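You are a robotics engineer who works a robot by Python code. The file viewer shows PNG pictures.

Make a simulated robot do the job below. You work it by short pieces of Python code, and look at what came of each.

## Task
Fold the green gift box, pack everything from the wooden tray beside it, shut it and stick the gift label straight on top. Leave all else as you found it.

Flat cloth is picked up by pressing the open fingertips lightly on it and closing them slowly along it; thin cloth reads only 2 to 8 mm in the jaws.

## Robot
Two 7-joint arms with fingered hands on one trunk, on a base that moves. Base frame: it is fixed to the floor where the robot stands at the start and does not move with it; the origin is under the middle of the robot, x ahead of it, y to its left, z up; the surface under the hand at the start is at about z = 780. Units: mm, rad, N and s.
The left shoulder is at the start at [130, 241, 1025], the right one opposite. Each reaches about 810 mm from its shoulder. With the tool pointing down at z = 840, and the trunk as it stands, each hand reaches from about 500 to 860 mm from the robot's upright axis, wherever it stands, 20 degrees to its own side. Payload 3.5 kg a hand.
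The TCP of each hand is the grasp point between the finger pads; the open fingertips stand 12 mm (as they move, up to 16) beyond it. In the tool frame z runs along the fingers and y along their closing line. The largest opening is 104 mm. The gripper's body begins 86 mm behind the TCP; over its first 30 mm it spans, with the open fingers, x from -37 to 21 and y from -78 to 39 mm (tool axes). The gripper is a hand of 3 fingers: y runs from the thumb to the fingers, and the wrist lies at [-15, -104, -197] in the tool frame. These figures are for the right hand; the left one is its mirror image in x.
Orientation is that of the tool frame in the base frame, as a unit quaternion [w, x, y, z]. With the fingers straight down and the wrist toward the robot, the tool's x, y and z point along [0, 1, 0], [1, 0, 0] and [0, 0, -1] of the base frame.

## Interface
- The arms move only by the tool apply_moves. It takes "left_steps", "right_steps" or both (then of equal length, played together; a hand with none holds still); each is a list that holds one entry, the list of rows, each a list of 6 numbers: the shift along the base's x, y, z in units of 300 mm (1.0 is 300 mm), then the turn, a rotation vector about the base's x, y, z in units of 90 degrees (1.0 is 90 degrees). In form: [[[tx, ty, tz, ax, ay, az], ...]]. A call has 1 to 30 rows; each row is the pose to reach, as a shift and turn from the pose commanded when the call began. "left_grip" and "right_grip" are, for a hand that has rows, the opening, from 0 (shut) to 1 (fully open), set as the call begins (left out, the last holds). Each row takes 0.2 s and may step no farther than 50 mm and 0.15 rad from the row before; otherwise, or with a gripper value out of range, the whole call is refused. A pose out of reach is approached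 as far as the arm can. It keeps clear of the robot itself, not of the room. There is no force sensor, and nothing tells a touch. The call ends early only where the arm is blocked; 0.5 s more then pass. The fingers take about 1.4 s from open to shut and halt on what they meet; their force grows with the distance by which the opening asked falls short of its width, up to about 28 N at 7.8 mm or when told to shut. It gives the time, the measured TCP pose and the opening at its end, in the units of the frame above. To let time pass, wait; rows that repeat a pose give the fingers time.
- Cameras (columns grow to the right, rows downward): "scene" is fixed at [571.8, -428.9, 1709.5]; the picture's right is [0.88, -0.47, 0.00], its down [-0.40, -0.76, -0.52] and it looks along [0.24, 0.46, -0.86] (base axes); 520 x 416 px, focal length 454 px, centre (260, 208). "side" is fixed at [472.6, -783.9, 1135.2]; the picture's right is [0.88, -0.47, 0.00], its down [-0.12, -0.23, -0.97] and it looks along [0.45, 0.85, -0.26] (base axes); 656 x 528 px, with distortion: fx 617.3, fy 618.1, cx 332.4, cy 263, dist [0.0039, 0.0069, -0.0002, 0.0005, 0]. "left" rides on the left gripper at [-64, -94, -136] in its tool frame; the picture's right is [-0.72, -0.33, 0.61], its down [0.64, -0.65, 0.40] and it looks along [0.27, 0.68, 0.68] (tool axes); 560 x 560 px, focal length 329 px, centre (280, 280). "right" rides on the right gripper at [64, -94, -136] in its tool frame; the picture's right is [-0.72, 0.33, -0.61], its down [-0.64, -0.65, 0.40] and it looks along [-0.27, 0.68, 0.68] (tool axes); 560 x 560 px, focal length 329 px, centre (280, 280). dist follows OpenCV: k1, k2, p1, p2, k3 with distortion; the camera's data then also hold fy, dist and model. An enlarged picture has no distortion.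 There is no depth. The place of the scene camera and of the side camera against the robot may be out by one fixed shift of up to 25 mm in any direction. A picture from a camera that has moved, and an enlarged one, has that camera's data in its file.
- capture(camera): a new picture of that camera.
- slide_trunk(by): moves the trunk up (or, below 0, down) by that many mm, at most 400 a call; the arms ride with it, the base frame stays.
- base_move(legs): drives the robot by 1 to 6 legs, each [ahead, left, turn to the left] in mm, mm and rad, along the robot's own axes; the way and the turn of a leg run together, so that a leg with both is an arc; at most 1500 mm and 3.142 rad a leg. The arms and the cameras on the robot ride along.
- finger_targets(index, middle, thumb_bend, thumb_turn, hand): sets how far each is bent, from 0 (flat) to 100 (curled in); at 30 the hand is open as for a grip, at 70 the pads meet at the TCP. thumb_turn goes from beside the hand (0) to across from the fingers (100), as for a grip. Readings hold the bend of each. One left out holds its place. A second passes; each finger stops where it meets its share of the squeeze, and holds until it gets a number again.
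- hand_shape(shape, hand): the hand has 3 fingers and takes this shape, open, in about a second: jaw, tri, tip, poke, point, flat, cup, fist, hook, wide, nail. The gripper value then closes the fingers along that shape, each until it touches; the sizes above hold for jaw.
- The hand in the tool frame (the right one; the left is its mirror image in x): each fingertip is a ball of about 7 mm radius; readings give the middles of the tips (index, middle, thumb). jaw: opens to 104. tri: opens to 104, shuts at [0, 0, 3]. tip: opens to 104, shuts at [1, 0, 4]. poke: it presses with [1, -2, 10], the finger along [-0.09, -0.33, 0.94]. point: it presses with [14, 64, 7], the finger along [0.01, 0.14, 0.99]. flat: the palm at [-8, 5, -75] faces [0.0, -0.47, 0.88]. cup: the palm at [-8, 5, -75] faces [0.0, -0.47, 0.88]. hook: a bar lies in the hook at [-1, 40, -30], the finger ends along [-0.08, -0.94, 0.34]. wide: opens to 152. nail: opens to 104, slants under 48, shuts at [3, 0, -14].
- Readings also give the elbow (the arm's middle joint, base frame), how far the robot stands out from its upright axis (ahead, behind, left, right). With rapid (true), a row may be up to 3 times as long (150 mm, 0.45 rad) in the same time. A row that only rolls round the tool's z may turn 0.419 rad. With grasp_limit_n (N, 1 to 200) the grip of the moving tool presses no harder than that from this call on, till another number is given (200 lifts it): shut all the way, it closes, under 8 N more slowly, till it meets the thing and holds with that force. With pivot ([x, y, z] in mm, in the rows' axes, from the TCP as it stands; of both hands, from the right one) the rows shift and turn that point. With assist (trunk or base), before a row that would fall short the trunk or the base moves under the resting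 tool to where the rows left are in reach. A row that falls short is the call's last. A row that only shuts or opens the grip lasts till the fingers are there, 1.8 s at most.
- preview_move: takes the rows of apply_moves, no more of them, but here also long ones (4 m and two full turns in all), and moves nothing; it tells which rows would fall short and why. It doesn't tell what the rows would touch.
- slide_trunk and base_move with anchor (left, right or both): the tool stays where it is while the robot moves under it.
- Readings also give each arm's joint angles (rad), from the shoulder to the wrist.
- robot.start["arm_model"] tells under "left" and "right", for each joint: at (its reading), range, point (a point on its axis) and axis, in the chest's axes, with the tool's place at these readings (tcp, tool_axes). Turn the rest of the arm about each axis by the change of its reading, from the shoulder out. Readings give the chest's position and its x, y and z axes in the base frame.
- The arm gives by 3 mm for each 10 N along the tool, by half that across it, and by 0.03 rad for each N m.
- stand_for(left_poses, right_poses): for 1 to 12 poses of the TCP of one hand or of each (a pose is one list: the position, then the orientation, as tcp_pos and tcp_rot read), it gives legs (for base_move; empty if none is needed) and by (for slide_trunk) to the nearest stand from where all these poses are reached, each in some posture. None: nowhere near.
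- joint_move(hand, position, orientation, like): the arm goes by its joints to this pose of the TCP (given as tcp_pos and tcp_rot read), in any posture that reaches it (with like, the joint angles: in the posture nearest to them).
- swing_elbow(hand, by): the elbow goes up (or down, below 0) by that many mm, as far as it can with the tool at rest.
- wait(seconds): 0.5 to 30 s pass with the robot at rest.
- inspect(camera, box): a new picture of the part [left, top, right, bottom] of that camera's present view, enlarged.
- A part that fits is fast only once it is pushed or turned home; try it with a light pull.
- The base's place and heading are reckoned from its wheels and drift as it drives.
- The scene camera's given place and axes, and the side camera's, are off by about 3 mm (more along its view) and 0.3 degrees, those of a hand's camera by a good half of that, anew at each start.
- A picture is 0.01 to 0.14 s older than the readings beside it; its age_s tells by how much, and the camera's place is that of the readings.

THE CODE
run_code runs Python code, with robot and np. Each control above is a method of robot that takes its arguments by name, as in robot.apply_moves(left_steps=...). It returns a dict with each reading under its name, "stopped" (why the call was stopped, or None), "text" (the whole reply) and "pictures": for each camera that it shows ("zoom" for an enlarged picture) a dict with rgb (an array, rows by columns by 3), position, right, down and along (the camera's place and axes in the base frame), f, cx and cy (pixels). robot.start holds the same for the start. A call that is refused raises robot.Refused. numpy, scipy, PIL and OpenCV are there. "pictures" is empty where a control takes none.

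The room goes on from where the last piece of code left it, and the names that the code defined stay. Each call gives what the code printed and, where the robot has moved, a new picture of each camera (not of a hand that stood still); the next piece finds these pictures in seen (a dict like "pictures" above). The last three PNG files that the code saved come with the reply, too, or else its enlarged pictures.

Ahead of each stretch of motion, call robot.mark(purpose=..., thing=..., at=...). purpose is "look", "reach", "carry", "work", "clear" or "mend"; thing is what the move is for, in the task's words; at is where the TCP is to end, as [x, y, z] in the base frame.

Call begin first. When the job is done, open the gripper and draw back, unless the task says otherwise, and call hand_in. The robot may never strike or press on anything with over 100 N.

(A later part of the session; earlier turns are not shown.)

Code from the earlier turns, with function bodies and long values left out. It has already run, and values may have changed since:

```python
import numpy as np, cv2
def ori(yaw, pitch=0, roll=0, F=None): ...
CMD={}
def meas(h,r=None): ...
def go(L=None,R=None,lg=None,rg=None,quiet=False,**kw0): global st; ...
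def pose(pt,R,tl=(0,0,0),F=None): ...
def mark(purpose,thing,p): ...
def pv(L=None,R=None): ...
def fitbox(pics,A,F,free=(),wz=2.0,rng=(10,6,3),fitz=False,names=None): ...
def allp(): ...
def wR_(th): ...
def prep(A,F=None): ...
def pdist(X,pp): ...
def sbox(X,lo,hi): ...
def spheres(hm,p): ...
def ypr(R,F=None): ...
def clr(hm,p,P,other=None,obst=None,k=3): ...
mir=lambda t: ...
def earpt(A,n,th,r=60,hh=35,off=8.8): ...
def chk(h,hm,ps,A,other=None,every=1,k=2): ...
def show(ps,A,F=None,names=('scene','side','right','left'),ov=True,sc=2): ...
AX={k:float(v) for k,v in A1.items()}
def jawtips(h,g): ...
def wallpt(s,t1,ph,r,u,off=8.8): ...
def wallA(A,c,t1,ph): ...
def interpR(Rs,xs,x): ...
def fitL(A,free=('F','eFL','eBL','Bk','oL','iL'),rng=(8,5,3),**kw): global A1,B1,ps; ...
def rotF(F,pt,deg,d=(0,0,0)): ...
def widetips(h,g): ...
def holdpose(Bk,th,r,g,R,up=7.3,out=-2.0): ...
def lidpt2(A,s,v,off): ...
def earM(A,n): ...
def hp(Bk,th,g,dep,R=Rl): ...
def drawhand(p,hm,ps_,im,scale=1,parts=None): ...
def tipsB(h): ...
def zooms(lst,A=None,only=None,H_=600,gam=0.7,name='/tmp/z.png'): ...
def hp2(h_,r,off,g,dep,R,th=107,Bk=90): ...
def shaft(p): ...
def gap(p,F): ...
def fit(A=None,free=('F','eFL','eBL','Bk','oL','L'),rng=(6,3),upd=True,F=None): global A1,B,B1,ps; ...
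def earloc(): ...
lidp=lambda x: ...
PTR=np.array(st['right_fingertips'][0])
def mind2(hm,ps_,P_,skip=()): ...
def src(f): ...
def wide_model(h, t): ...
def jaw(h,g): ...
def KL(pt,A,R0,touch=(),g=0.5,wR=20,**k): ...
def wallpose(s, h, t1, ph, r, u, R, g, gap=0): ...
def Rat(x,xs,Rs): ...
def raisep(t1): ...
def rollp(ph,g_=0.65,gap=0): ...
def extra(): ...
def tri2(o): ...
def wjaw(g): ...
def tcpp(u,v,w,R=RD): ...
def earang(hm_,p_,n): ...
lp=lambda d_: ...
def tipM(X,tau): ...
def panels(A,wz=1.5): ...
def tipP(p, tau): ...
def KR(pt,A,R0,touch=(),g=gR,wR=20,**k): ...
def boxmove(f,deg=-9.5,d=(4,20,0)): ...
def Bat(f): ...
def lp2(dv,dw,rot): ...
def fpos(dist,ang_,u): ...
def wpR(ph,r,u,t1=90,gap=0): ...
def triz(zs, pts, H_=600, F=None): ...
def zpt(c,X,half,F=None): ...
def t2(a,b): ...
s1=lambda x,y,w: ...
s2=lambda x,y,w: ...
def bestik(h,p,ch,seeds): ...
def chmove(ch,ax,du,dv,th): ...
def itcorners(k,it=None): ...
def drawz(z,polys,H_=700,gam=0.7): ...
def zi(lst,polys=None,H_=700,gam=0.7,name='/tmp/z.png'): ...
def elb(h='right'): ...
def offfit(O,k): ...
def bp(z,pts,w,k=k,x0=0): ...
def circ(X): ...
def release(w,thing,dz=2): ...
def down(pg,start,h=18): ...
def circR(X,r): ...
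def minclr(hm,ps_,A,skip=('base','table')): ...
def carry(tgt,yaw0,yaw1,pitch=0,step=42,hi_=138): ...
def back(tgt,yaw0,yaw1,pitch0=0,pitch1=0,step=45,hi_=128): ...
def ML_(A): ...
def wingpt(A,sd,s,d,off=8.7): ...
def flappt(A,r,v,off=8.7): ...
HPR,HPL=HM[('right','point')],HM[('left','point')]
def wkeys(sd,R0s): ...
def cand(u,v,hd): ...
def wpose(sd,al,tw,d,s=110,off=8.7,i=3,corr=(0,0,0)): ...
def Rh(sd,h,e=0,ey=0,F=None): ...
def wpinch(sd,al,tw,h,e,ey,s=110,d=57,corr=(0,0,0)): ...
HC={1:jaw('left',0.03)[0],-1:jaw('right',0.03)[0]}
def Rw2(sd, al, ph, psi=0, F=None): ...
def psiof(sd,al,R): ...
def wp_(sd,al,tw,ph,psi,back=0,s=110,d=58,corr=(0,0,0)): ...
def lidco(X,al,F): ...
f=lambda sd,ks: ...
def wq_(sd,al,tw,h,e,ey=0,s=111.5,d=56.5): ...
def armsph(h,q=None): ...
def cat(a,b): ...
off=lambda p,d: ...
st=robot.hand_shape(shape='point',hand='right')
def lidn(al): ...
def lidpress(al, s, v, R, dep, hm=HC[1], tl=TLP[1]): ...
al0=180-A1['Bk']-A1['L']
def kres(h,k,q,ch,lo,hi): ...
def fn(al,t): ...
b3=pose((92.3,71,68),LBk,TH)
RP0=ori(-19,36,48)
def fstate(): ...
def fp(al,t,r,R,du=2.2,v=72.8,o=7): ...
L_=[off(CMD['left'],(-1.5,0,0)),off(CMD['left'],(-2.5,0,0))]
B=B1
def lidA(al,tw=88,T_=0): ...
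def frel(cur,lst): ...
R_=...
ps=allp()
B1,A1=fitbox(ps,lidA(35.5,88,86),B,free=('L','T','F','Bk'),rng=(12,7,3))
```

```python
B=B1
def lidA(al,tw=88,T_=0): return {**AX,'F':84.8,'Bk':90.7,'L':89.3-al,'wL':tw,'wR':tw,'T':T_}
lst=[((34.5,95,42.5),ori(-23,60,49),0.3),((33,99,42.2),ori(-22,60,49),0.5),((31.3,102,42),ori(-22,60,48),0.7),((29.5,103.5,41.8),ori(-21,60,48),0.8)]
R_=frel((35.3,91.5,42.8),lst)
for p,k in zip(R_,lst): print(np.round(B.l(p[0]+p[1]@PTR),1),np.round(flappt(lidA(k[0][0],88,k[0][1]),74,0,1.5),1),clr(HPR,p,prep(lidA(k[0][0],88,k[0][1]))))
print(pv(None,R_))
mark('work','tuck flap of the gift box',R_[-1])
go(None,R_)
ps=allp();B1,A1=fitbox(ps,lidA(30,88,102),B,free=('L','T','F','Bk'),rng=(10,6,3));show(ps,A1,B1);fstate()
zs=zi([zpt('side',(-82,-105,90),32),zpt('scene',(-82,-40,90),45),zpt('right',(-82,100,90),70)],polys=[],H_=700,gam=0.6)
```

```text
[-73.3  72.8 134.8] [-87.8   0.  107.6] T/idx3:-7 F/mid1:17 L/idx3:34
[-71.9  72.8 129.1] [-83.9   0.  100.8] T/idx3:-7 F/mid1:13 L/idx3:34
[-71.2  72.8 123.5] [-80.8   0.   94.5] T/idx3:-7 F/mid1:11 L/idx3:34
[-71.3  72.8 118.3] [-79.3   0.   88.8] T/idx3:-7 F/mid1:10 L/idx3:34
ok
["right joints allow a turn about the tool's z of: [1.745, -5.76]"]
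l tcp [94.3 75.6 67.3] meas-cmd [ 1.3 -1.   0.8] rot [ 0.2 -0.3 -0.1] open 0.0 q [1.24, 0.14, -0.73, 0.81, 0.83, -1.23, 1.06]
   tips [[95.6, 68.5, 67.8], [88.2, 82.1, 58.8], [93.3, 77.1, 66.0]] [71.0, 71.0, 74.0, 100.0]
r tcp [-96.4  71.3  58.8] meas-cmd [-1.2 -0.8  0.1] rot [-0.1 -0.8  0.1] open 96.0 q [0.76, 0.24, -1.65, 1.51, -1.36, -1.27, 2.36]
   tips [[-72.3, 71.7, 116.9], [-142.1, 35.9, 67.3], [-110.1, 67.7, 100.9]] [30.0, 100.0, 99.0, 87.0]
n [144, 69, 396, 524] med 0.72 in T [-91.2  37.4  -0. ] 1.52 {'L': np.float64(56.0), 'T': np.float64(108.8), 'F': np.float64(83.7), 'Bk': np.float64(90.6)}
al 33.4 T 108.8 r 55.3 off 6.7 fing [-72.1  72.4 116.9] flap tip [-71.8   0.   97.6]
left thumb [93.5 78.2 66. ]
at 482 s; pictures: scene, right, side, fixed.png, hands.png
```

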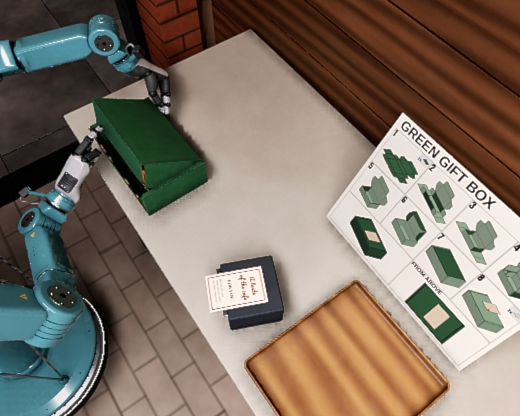

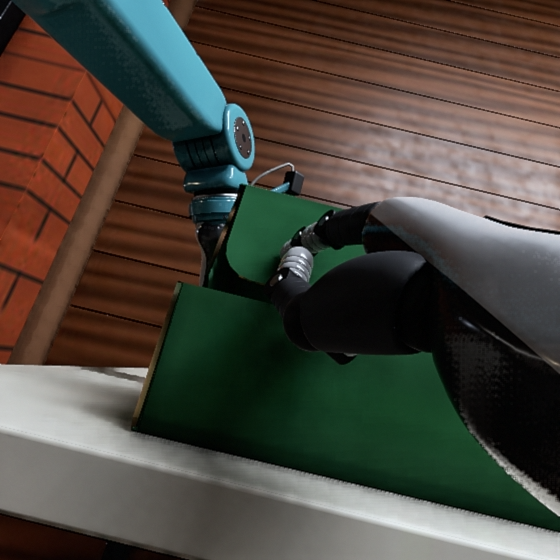

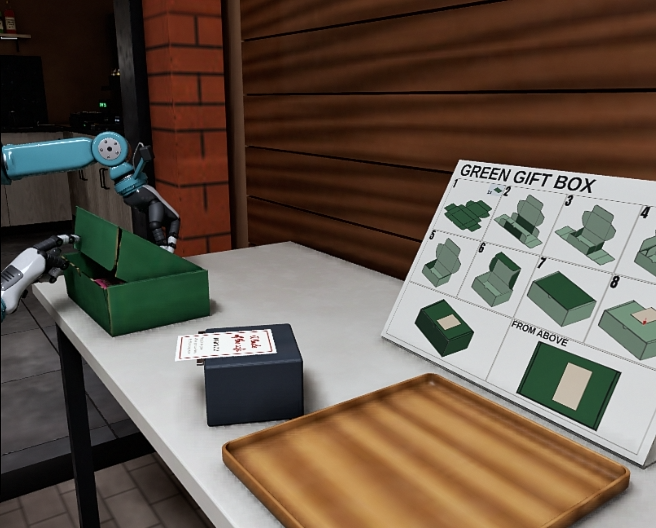

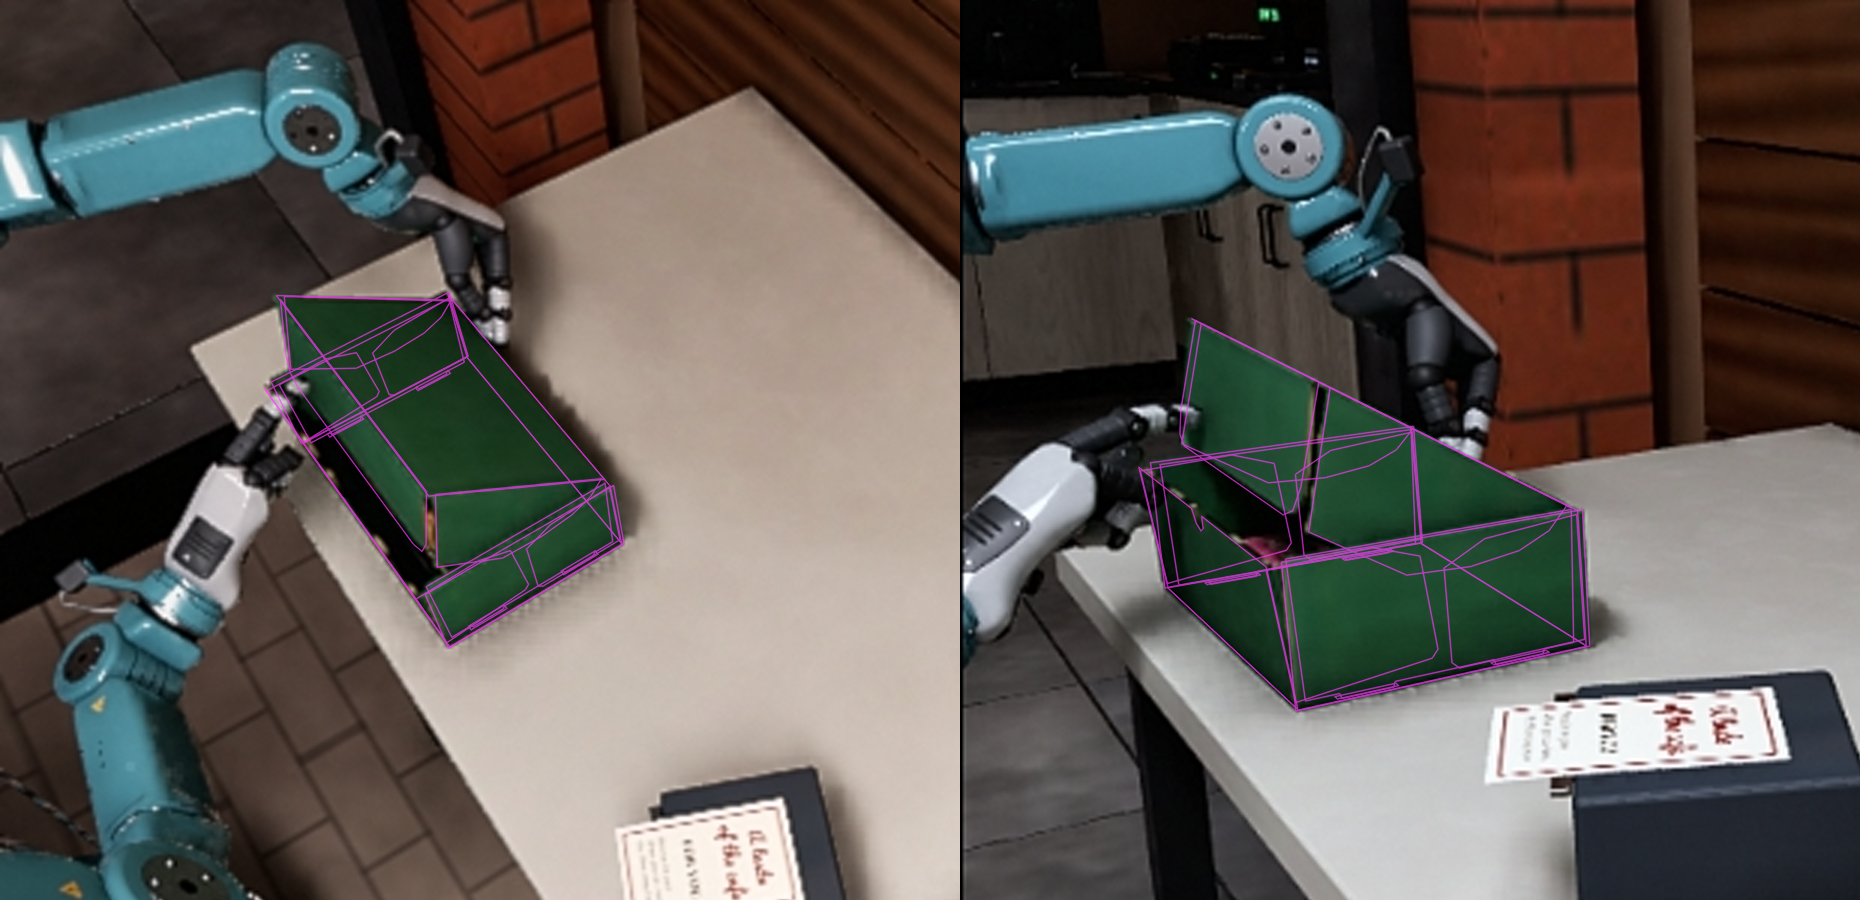

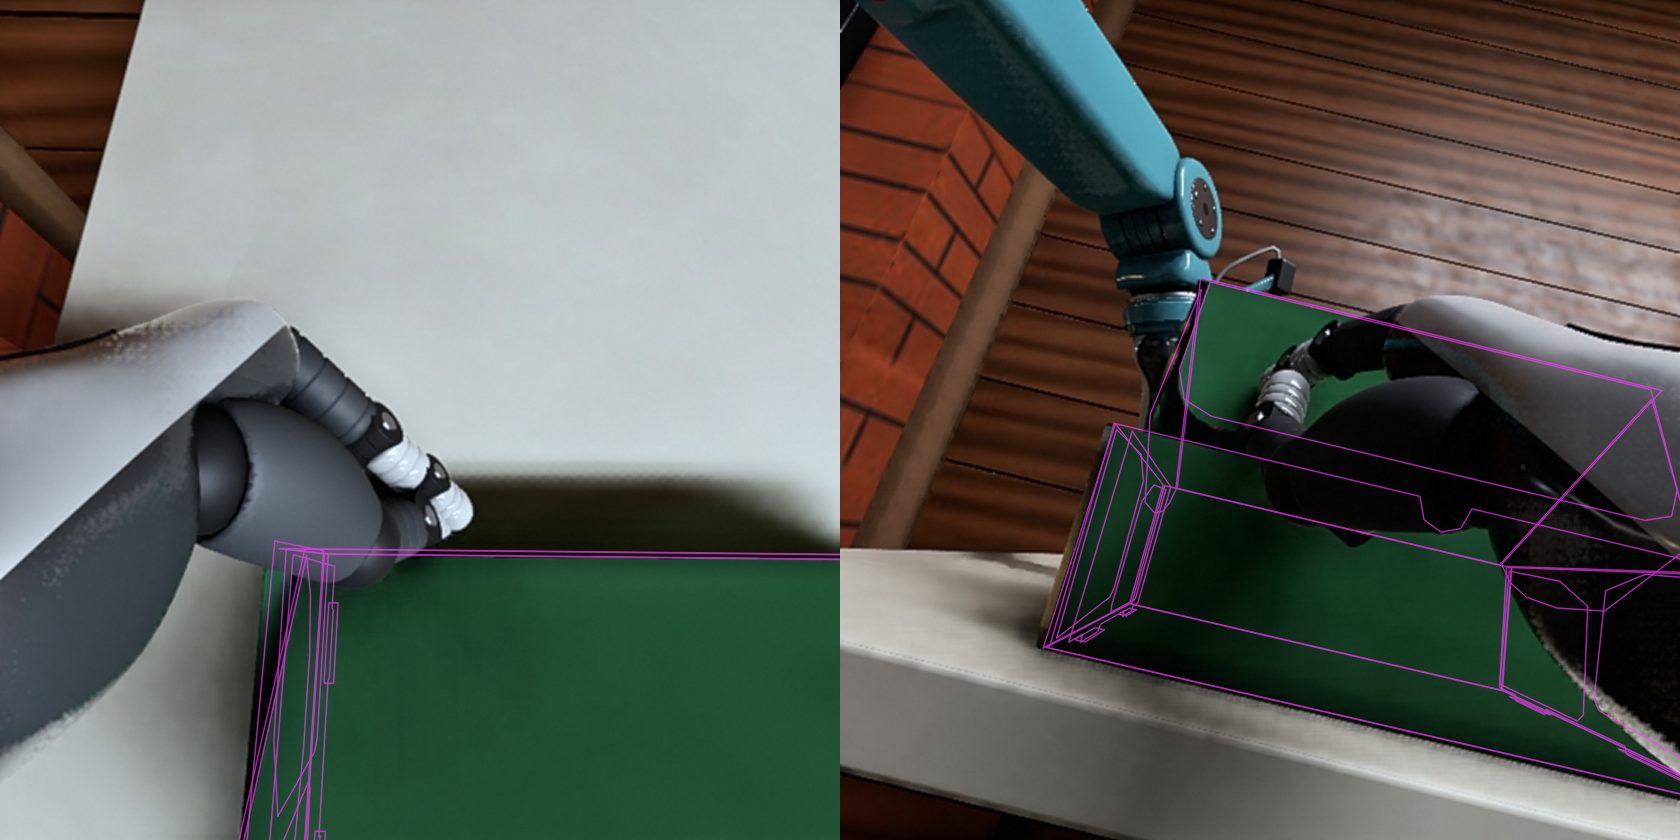

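```python
B=B1;al0=180-A1['Bk']-A1['L'];MT=np.array(st['left_fingertips'][1],float);print(MT)
cL=CMD['left'];m0=B.l(cL[0]+cL[1]@MT);print(np.round(m0,1))
hg=np.array([80.7,81.5])
def lidtip(al,s,o): a=np.radians(al);return hg+s*np.array([-np.cos(a),np.sin(a)])+o*np.array([np.sin(a),np.cos(a)])
pts=[(m0[0]+0.3,68),(m0[0]+0.8,80),(86.3,88.3)]+[tuple(lidtip(al0,s,9.3)) for s in (12,32,55,76,88)]
L_=[pose((p[0],m0[1]-i*0.8,p[1]),cL[1],MT) for i,p in enumerate(pts)]
oR=cat(spheres(HPR,meas('right')),armsph('right'))
for p in L_: print(np.round(B.l(p[0]+p[1]@MT),1),clr(HC[1],p,prep(A1),other=oR))
print(pv(L_,None))
mark('reach','lid of the gift box',L_[-1])
go(L_,None)
ps=allp();B1,A1=fitbox(ps,lidA(33,88,106),B,free=('L','T','F','Bk'),rng=(10,6,3));show(ps,A1,B1);fstate()
```

```text
[11.7  1.1  3.7]
[87.  84.1 58. ]
[87.3 84.1 68. ] Bk/th3:-5 L/th3:-4 wL/th2:24
[87.8 83.3 80. ] L/th3:1 Bk/th3:1 wL/mid3:26
[86.3 82.5 88.3] Bk/mid3:4 L/mid3:4 wL/mid2:25
[75.8 81.7 95.9] L/mid3:1 Bk/mid3:2 wL/mid2:20
[ 59.1  80.9 106.9] L/mid3:1 Bk/mid2:13 wL/mid2:19
[ 39.9  80.1 119.6] L/mid3:1 wL/mid2:20 Bk/mid2:31
[ 22.4  79.3 131.1] L/mid3:1 wL/mid2:20 iL/mid2:46
[ 12.4  78.5 137.7] L/mid3:1 wL/mid2:21 iL/mid2:52
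ok
["left joints allow a turn about the tool's z of: [1.92, -1.047]"]
l tcp [ 19.6  73.1 147. ] meas-cmd [1.  1.  0.8] rot [-0.1 -0.2  0. ] open 0.0 q [1.15, 0.33, -0.73, 1.45, 0.86, -1.56, 1.4]
   tips [[20.9, 66.1, 147.6], [15.1, 80.6, 137.7], [20.2, 75.7, 144.2]] [72.0, 71.0, 71.0, 100.0]
r tcp [-96.8  71.5  58.3] meas-cmd [-1.8 -1.2 -0.4] rot [-0.2 -0.5  0.1] open 0.0 q [0.76, 0.24, -1.65, 1.52, -1.35, -1.27, 2.36]
   tips [[-72.6, 72.4, 116.0], [-142.4, 36.0, 67.1], [-110.3, 67.9, 100.4]] [29.0, 100.0, 99.0, 87.0]
n [143, 132, 391, 528] med 0.92 in T [-88.   37.3  -0. ] 0.83 {'L': np.float64(55.2), 'T': np.float64(101.4), 'F': np.float64(86.3), 'Bk': np.float64(90.4)}
al 34.4 T 101.4 r 61.0 off 3.2 fing [-76.7  71.6 116. ] flap tip [-80.2   0.  103.4]
left thumb [ 16.1  76.  144.2]
at 488 s; pictures: scene, left, side, fixed.png, hands.png
```

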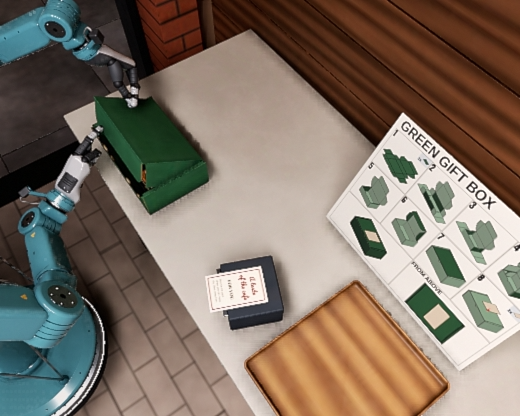

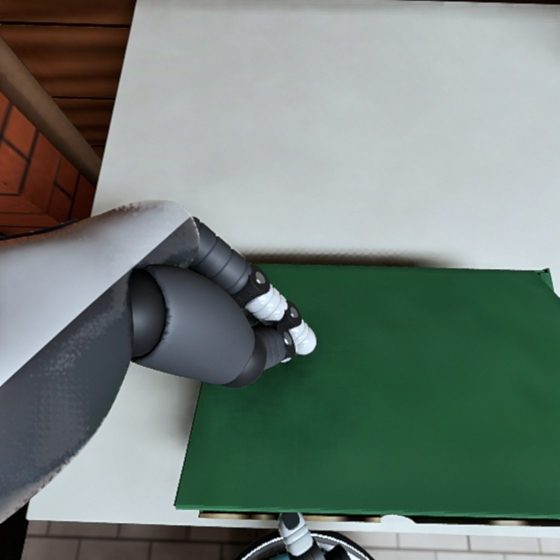

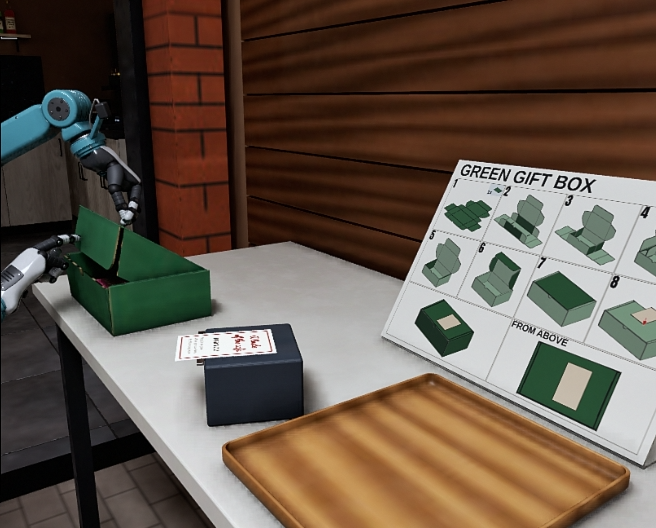

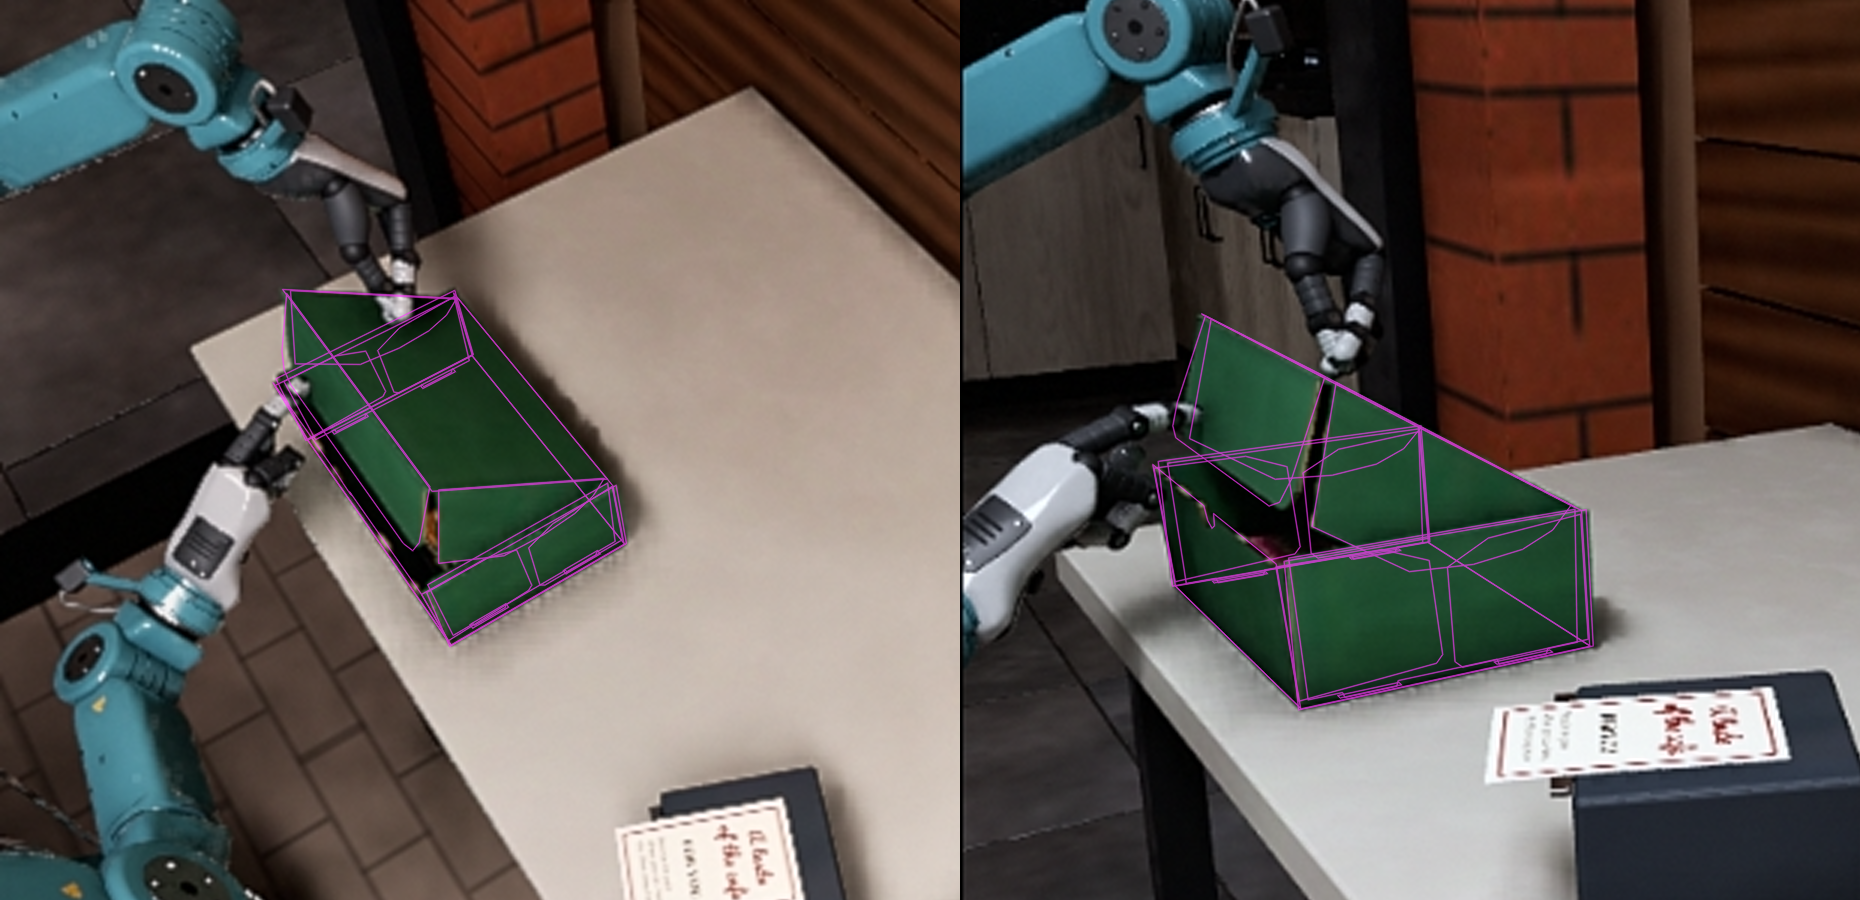

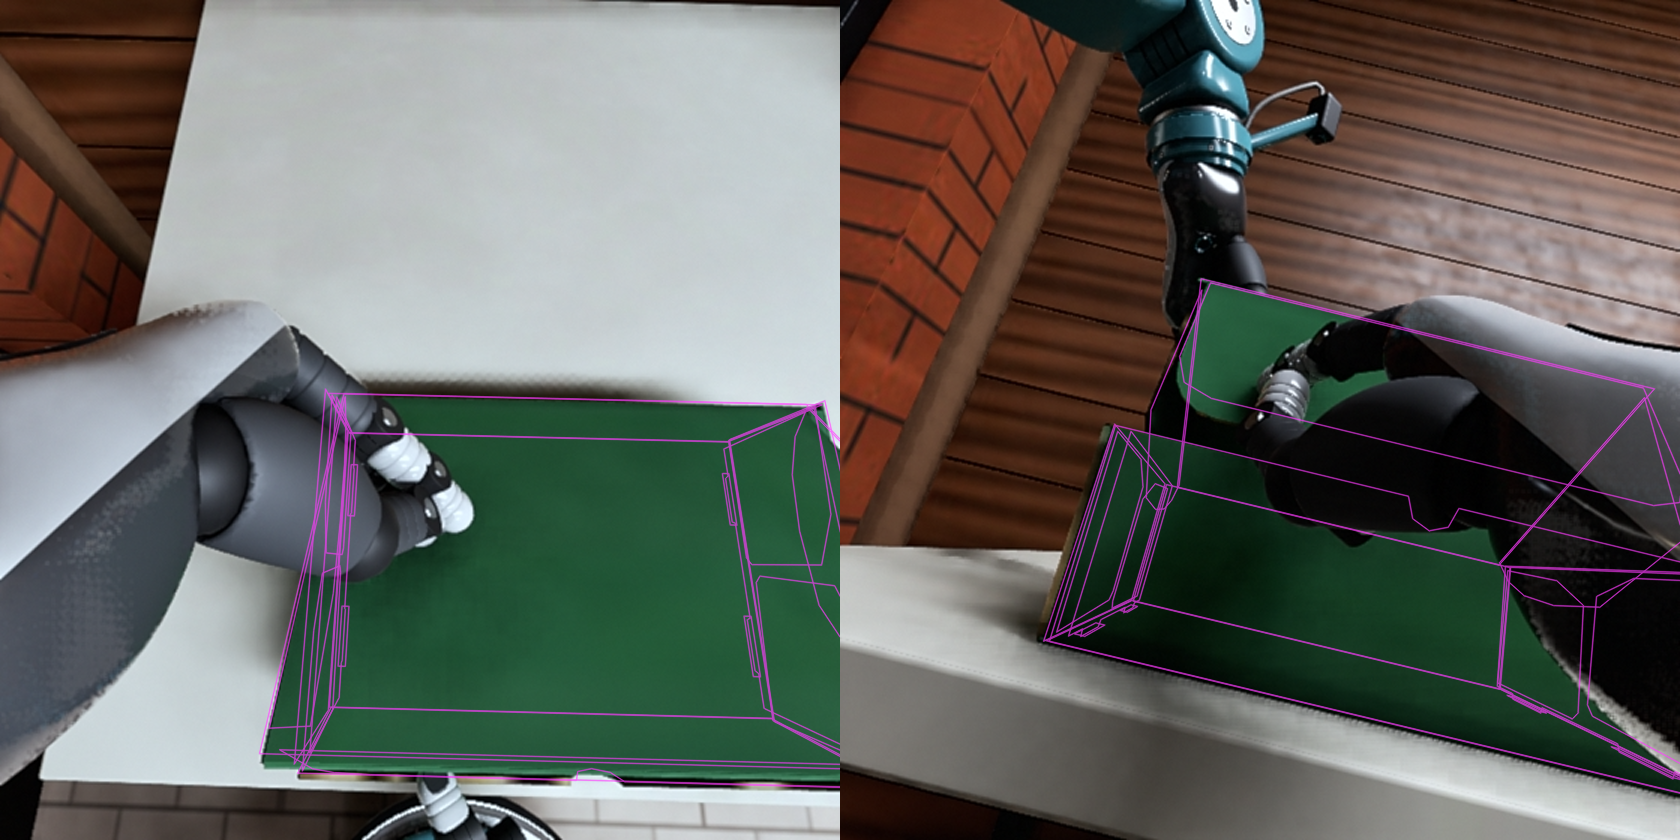

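```python
B=B1
def lidA(al,tw=88,T_=0): return {**AX,'F':85.5,'Bk':90.4,'L':89.6-al,'wL':tw,'wR':tw,'T':T_}
cL=CMD['left'];m0=B.l(cL[0]+cL[1]@MT);hg=np.array([80.9,81.5]);d=m0[[0,2]]-hg;print(np.round(m0,1),np.hypot(*d))
def lrot(da,ex=0):
    a=np.radians(da);x=hg+np.array([[np.cos(a),-np.sin(a)],[np.sin(a),np.cos(a)]])@d
    return pose((x[0],m0[1],x[1]-ex),cL[1],MT)
als=[32,30,28,26,23.5,21]
L_=[lrot(33.7-a,min(2,1+i)) for i,a in enumerate(als)]
lst=[((a,104,r),ori(-21,60-i*1.5,48),0) for i,(a,r) in enumerate(zip(als,[57,54,51,48,44,40]))]
R_=frel((33.7,104,59),lst)
for pl,p,k in zip(L_,R_,lst): print(np.round(B.l(pl[0]+pl[1]@MT),1),np.round(B.l(p[0]+p[1]@PTR),1),np.round(flappt(lidA(k[0][0],88,k[0][1]),74,0,1.5),1),clr(HPR,p,prep(lidA(k[0][0],88,k[0][1]))))
print(pv(L_,R_))
mark('work','lid of the gift box',L_[-1])
go(L_,R_)
ps=allp();B1,A1=fitbox(ps,lidA(21.5,88,104),B,free=('L','F','Bk'),rng=(8,5,3));show(ps,A1,B1);fstate()
```

```text
[  8.2  78.8 137.7] 91.86988546860412
[  6.6  78.8 134.5] [-75.5  72.7 115.5] [-77.8   0.   95.6] T/idx3:-3 F/mid1:15 wL/idx3:40
[  4.8  78.8 130.9] [-75.7  72.7 112.8] [-78.2   0.   90. ] T/idx3:-3 F/mid1:16 wL/idx3:39
[  3.   78.8 128.2] [-75.9  72.7 110.1] [-78.4   0.   84.5] T/idx3:-3 F/mid1:18 wL/idx3:39
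[  1.4  78.8 125.5] [-76.1  72.7 107.5] [-78.4   0.   78.9] T/idx3:-4 F/mid1:19 L/idx2:37
[ -0.6  78.8 122. ] [-76.4  72.7 104.5] [-78.1   0.   72. ] T/idx3:-4 F/idx3:18 L/idx2:32
[ -2.3  78.8 118.4] [-76.6  72.7 101.5] [-77.5   0.   65. ] T/idx3:-4 F/idx3:15 L/idx2:28
ok
["left joints allow a turn about the tool's z of: [2.094, -1.222]", "right joints allow a turn about the tool's z of: [1.571, -5.934]"]
l tcp [  6.3  72.2 129.2] meas-cmd [ 2.4 -0.3  2.3] rot [-0.2 -0.3 -0.1] open 0.0 q [1.1, 0.34, -0.73, 1.5, 0.84, -1.53, 1.41]
   tips [[7.2, 66.3, 131.3], [3.5, 78.0, 119.9], [7.9, 73.8, 127.6]] [72.0, 71.0, 73.0, 100.0]
r tcp [-109.8   72.6   44.1] meas-cmd [-2.2 -2.1 -1.1] rot [ 0.  -0.3  0.1] open 96.0 q [0.73, 0.23, -1.64, 1.56, -1.25, -1.27, 2.35]
   tips [[-80.0, 71.1, 99.6], [-154.1, 36.8, 56.7], [-117.9, 66.9, 87.4]] [30.0, 100.0, 99.0, 87.0]
n [129, 128, 386, 438] med 0.93 in T [-87.6  37.1  -0. ] 0.78 {'L': np.float64(68.0), 'F': np.float64(85.3), 'Bk': np.float64(90.0)}
al 22.0 T 104.0 r 42.9 off 9.2 fing [-80.5  71.2  99.6] flap tip [-77.2   0.   67.8]
left thumb [  7.4  74.  127.6]
at 490 s; pictures: scene, right, left, side, fixed.png, hands.png
```

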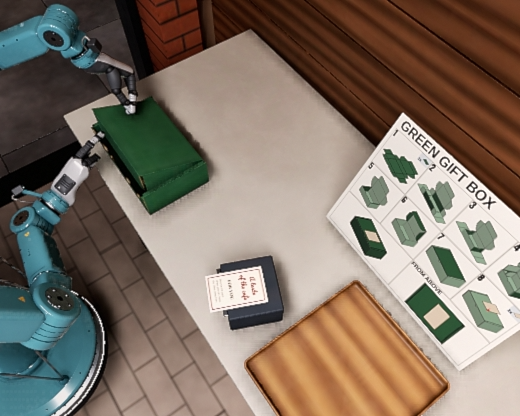

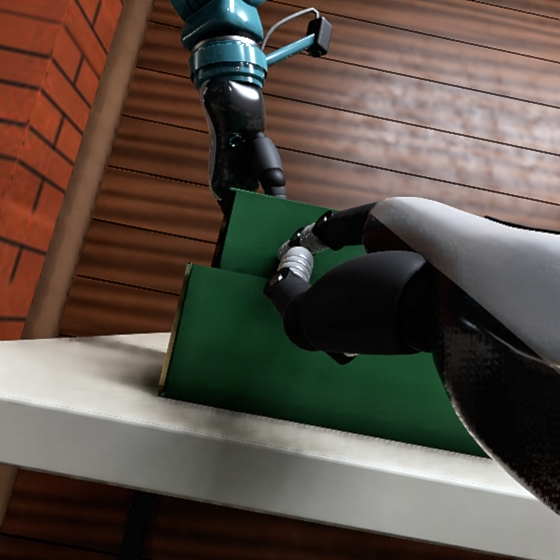

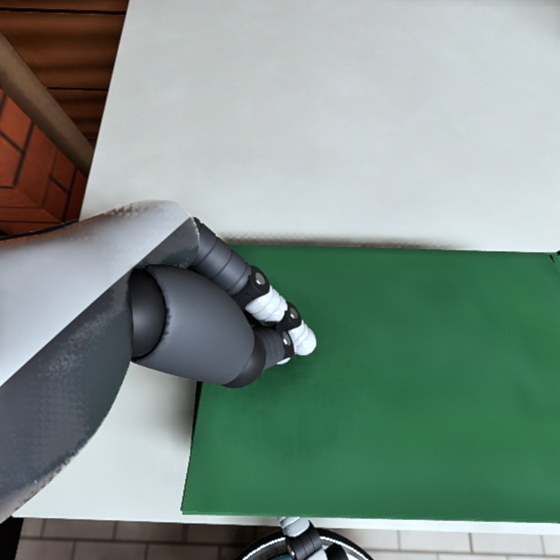

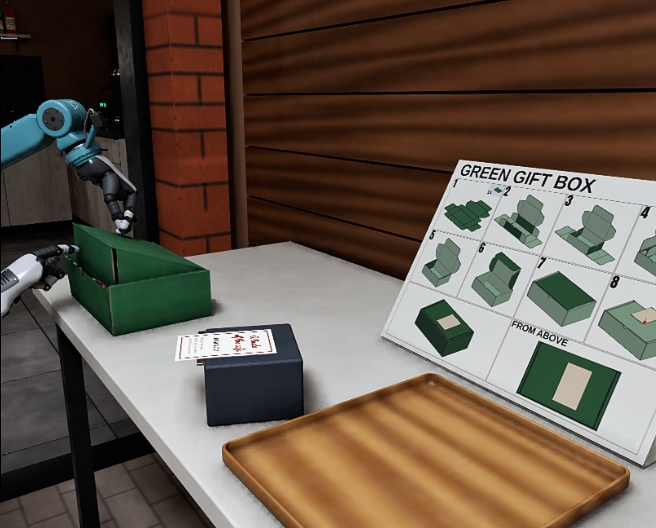

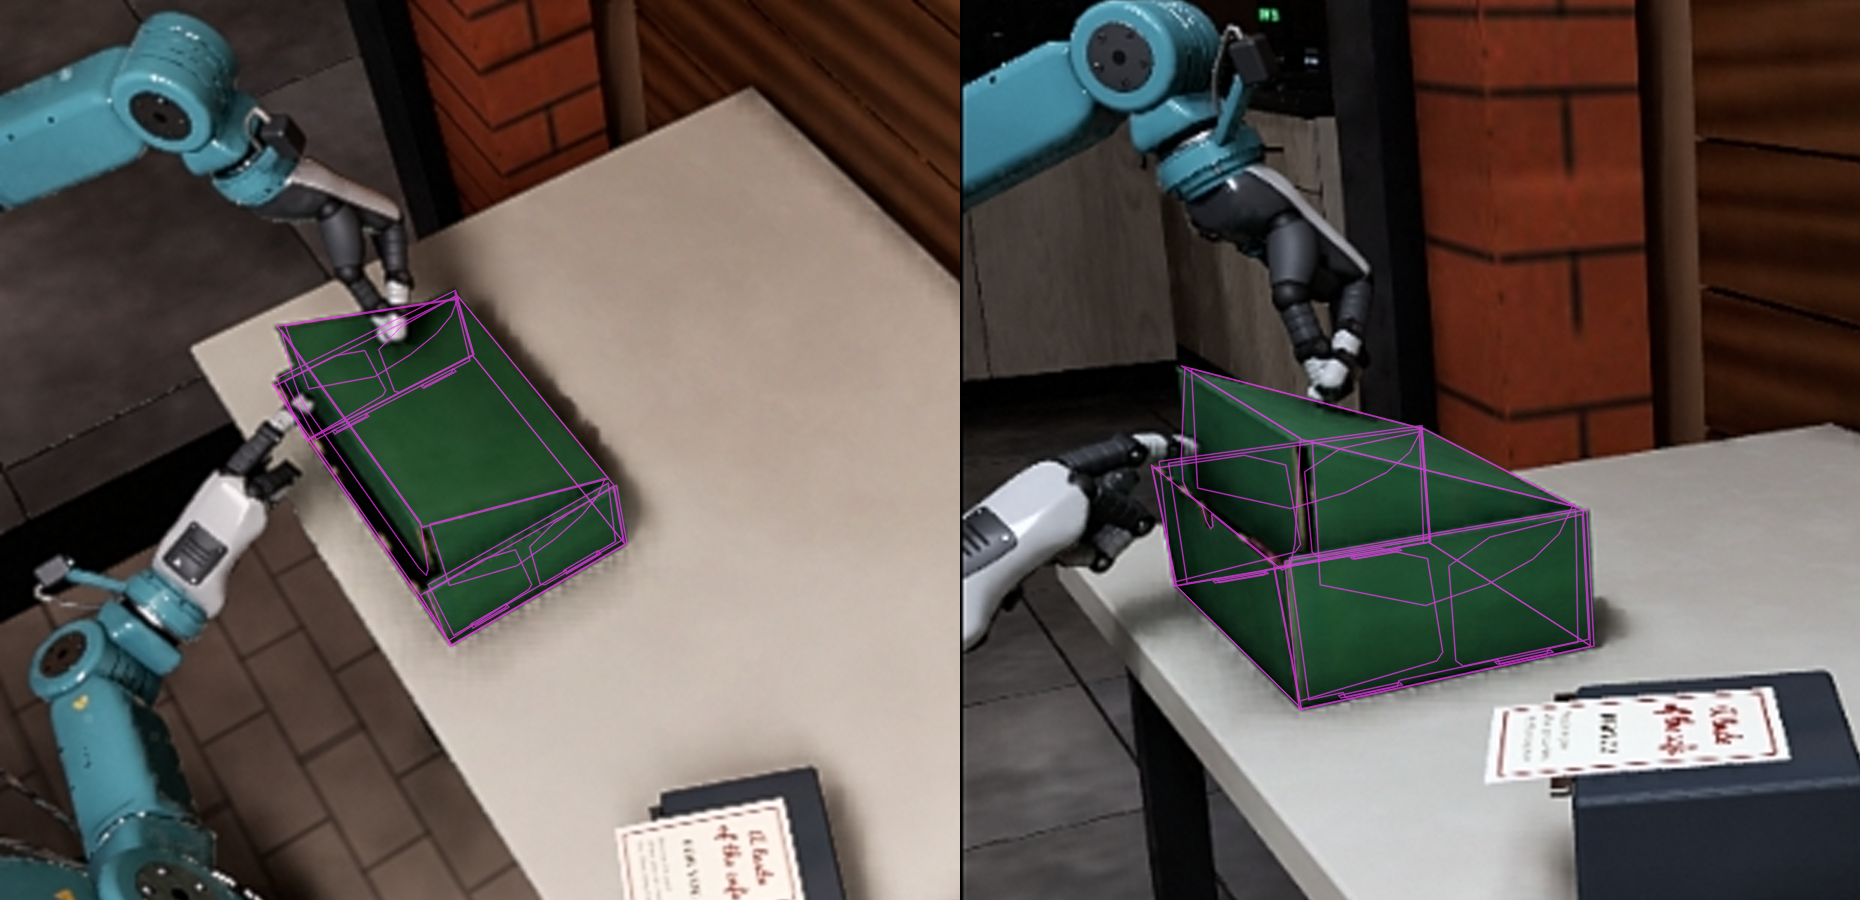

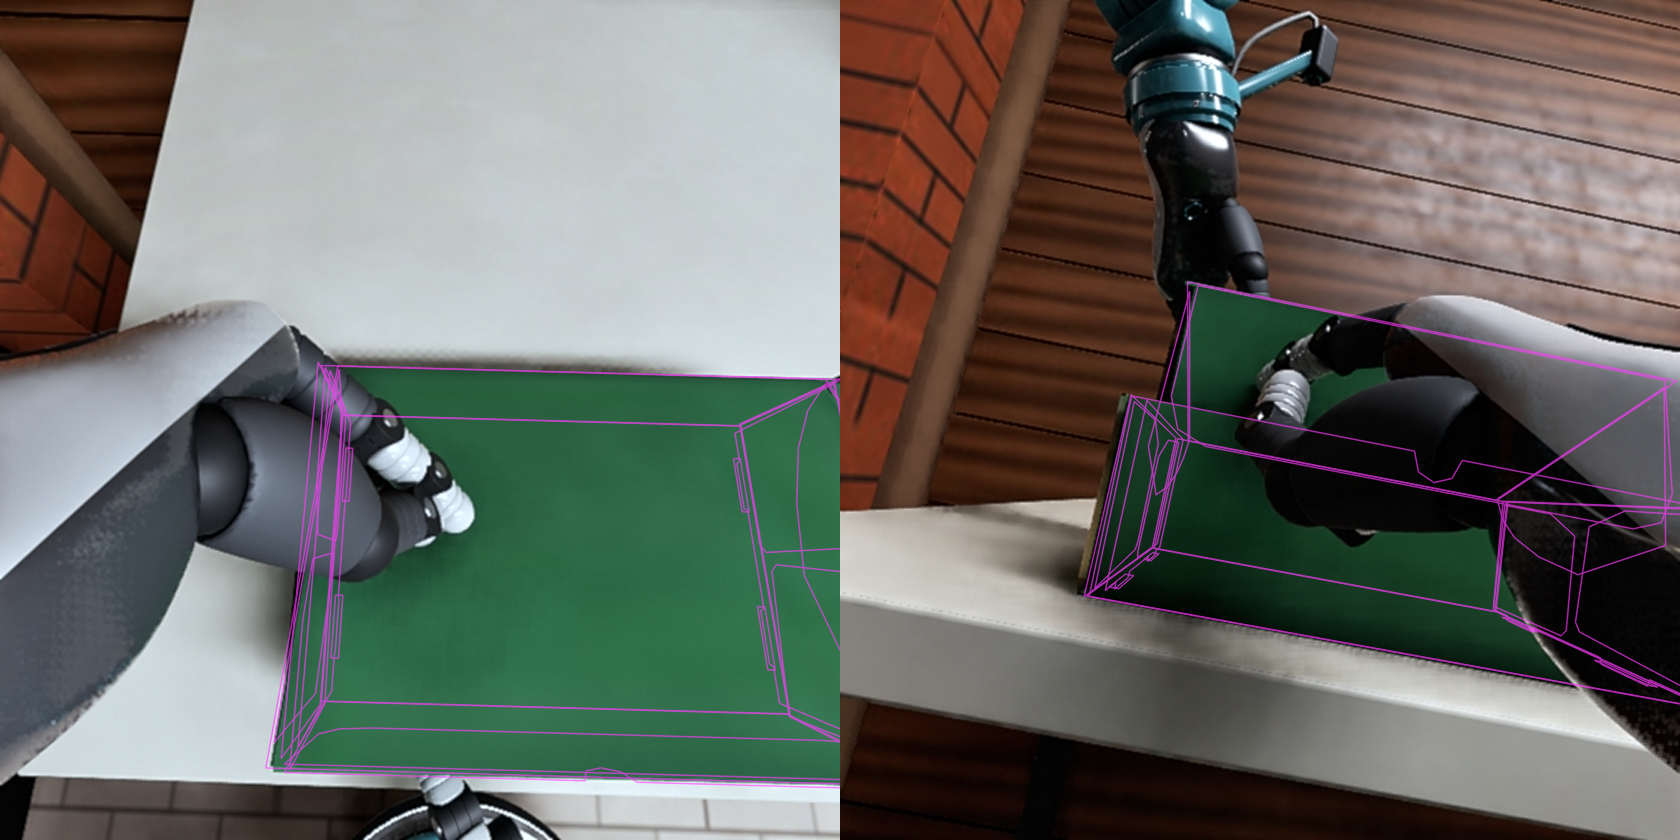

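```python
als=[21,19,15.5,12,8.5,5,2,-0.8]
L_=[lrot(33.7-a,2) for a in als]
cR=CMD['right'];R_=[off(cR,(-7,0,1)),off(cR,(-18,-2,4)),off(cR,(-30,-14,10)),off(cR,(-38,-38,18)),off(cR,(-42,-66,26)),off(cR,(-44,-92,33)),off(cR,(-45,-108,37))]
print([np.round(B.l(p[0]+p[1]@MT),1).tolist() for p in L_]);print([clr(HPR,p,prep(lidA(a,88,95)),k=1) for p,a in zip(R_,als)])
print(pv(L_,R_))
mark('work','lid of the gift box',L_[-1])
go(L_,R_)
ps=allp();B1,A1=fitbox(ps,lidA(1,88,92),B,free=('L','F','Bk'),rng=(8,5,3));show(ps,A1,B1,ov=False);print(180-A1['L']-A1['Bk'])
```

```text
[[-2.3, 78.8, 118.4], [-3.6, 78.8, 115.4], [-5.7, 78.8, 110.2], [-7.4, 78.8, 104.9], [-8.8, 78.8, 99.4], [-9.8, 78.8, 93.9], [-10.5, 78.8, 89.2], [-10.8, 78.8, 84.7]]
['T/idx3:-3', 'T/idx3:9', 'T/idx3:23', 'L/idx3:31', 'L/idx3:39', 'L/idx3:49', 'F/idx3:58']
ok
["left joints allow a turn about the tool's z of: [1.92, -1.222]", "right joints allow a turn about the tool's z of: [2.443, -1.92]"]
l tcp [-3.5 72.5 93.9] meas-cmd [1.  0.1 0.7] rot [-0.2 -0.1 -0. ] open 0.0 q [1.03, 0.36, -0.75, 1.51, 0.81, -1.48, 1.41]
   tips [[-2.6, 66.6, 96.0], [-7.3, 77.9, 86.5], [-2.0, 74.1, 92.3]] [72.0, 71.0, 73.0, 100.0]
r tcp [-153.   -34.    82.3] meas-cmd [-0.5 -0.7  0.1] rot [-0.1 -0.  -0.1] open 96.0 q [0.71, 0.62, -1.67, 2.01, -1.29, -1.31, 2.3]
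   tips [[-121.7, -36.5, 138.1], [-197.4, -69.7, 95.2], [-161.0, -39.6, 125.6]] [29.0, 100.0, 99.0, 87.0]
n [350, 148, 536, 383] med 1.25 in T [-87.8  38.5  -0. ] 0.74 {'L': np.float64(87.6), 'F': np.float64(84.2), 'Bk': np.float64(91.3)}
1.075624498481858
at 492 s; pictures: scene, right, left, side, fixed.png, hands.png
```

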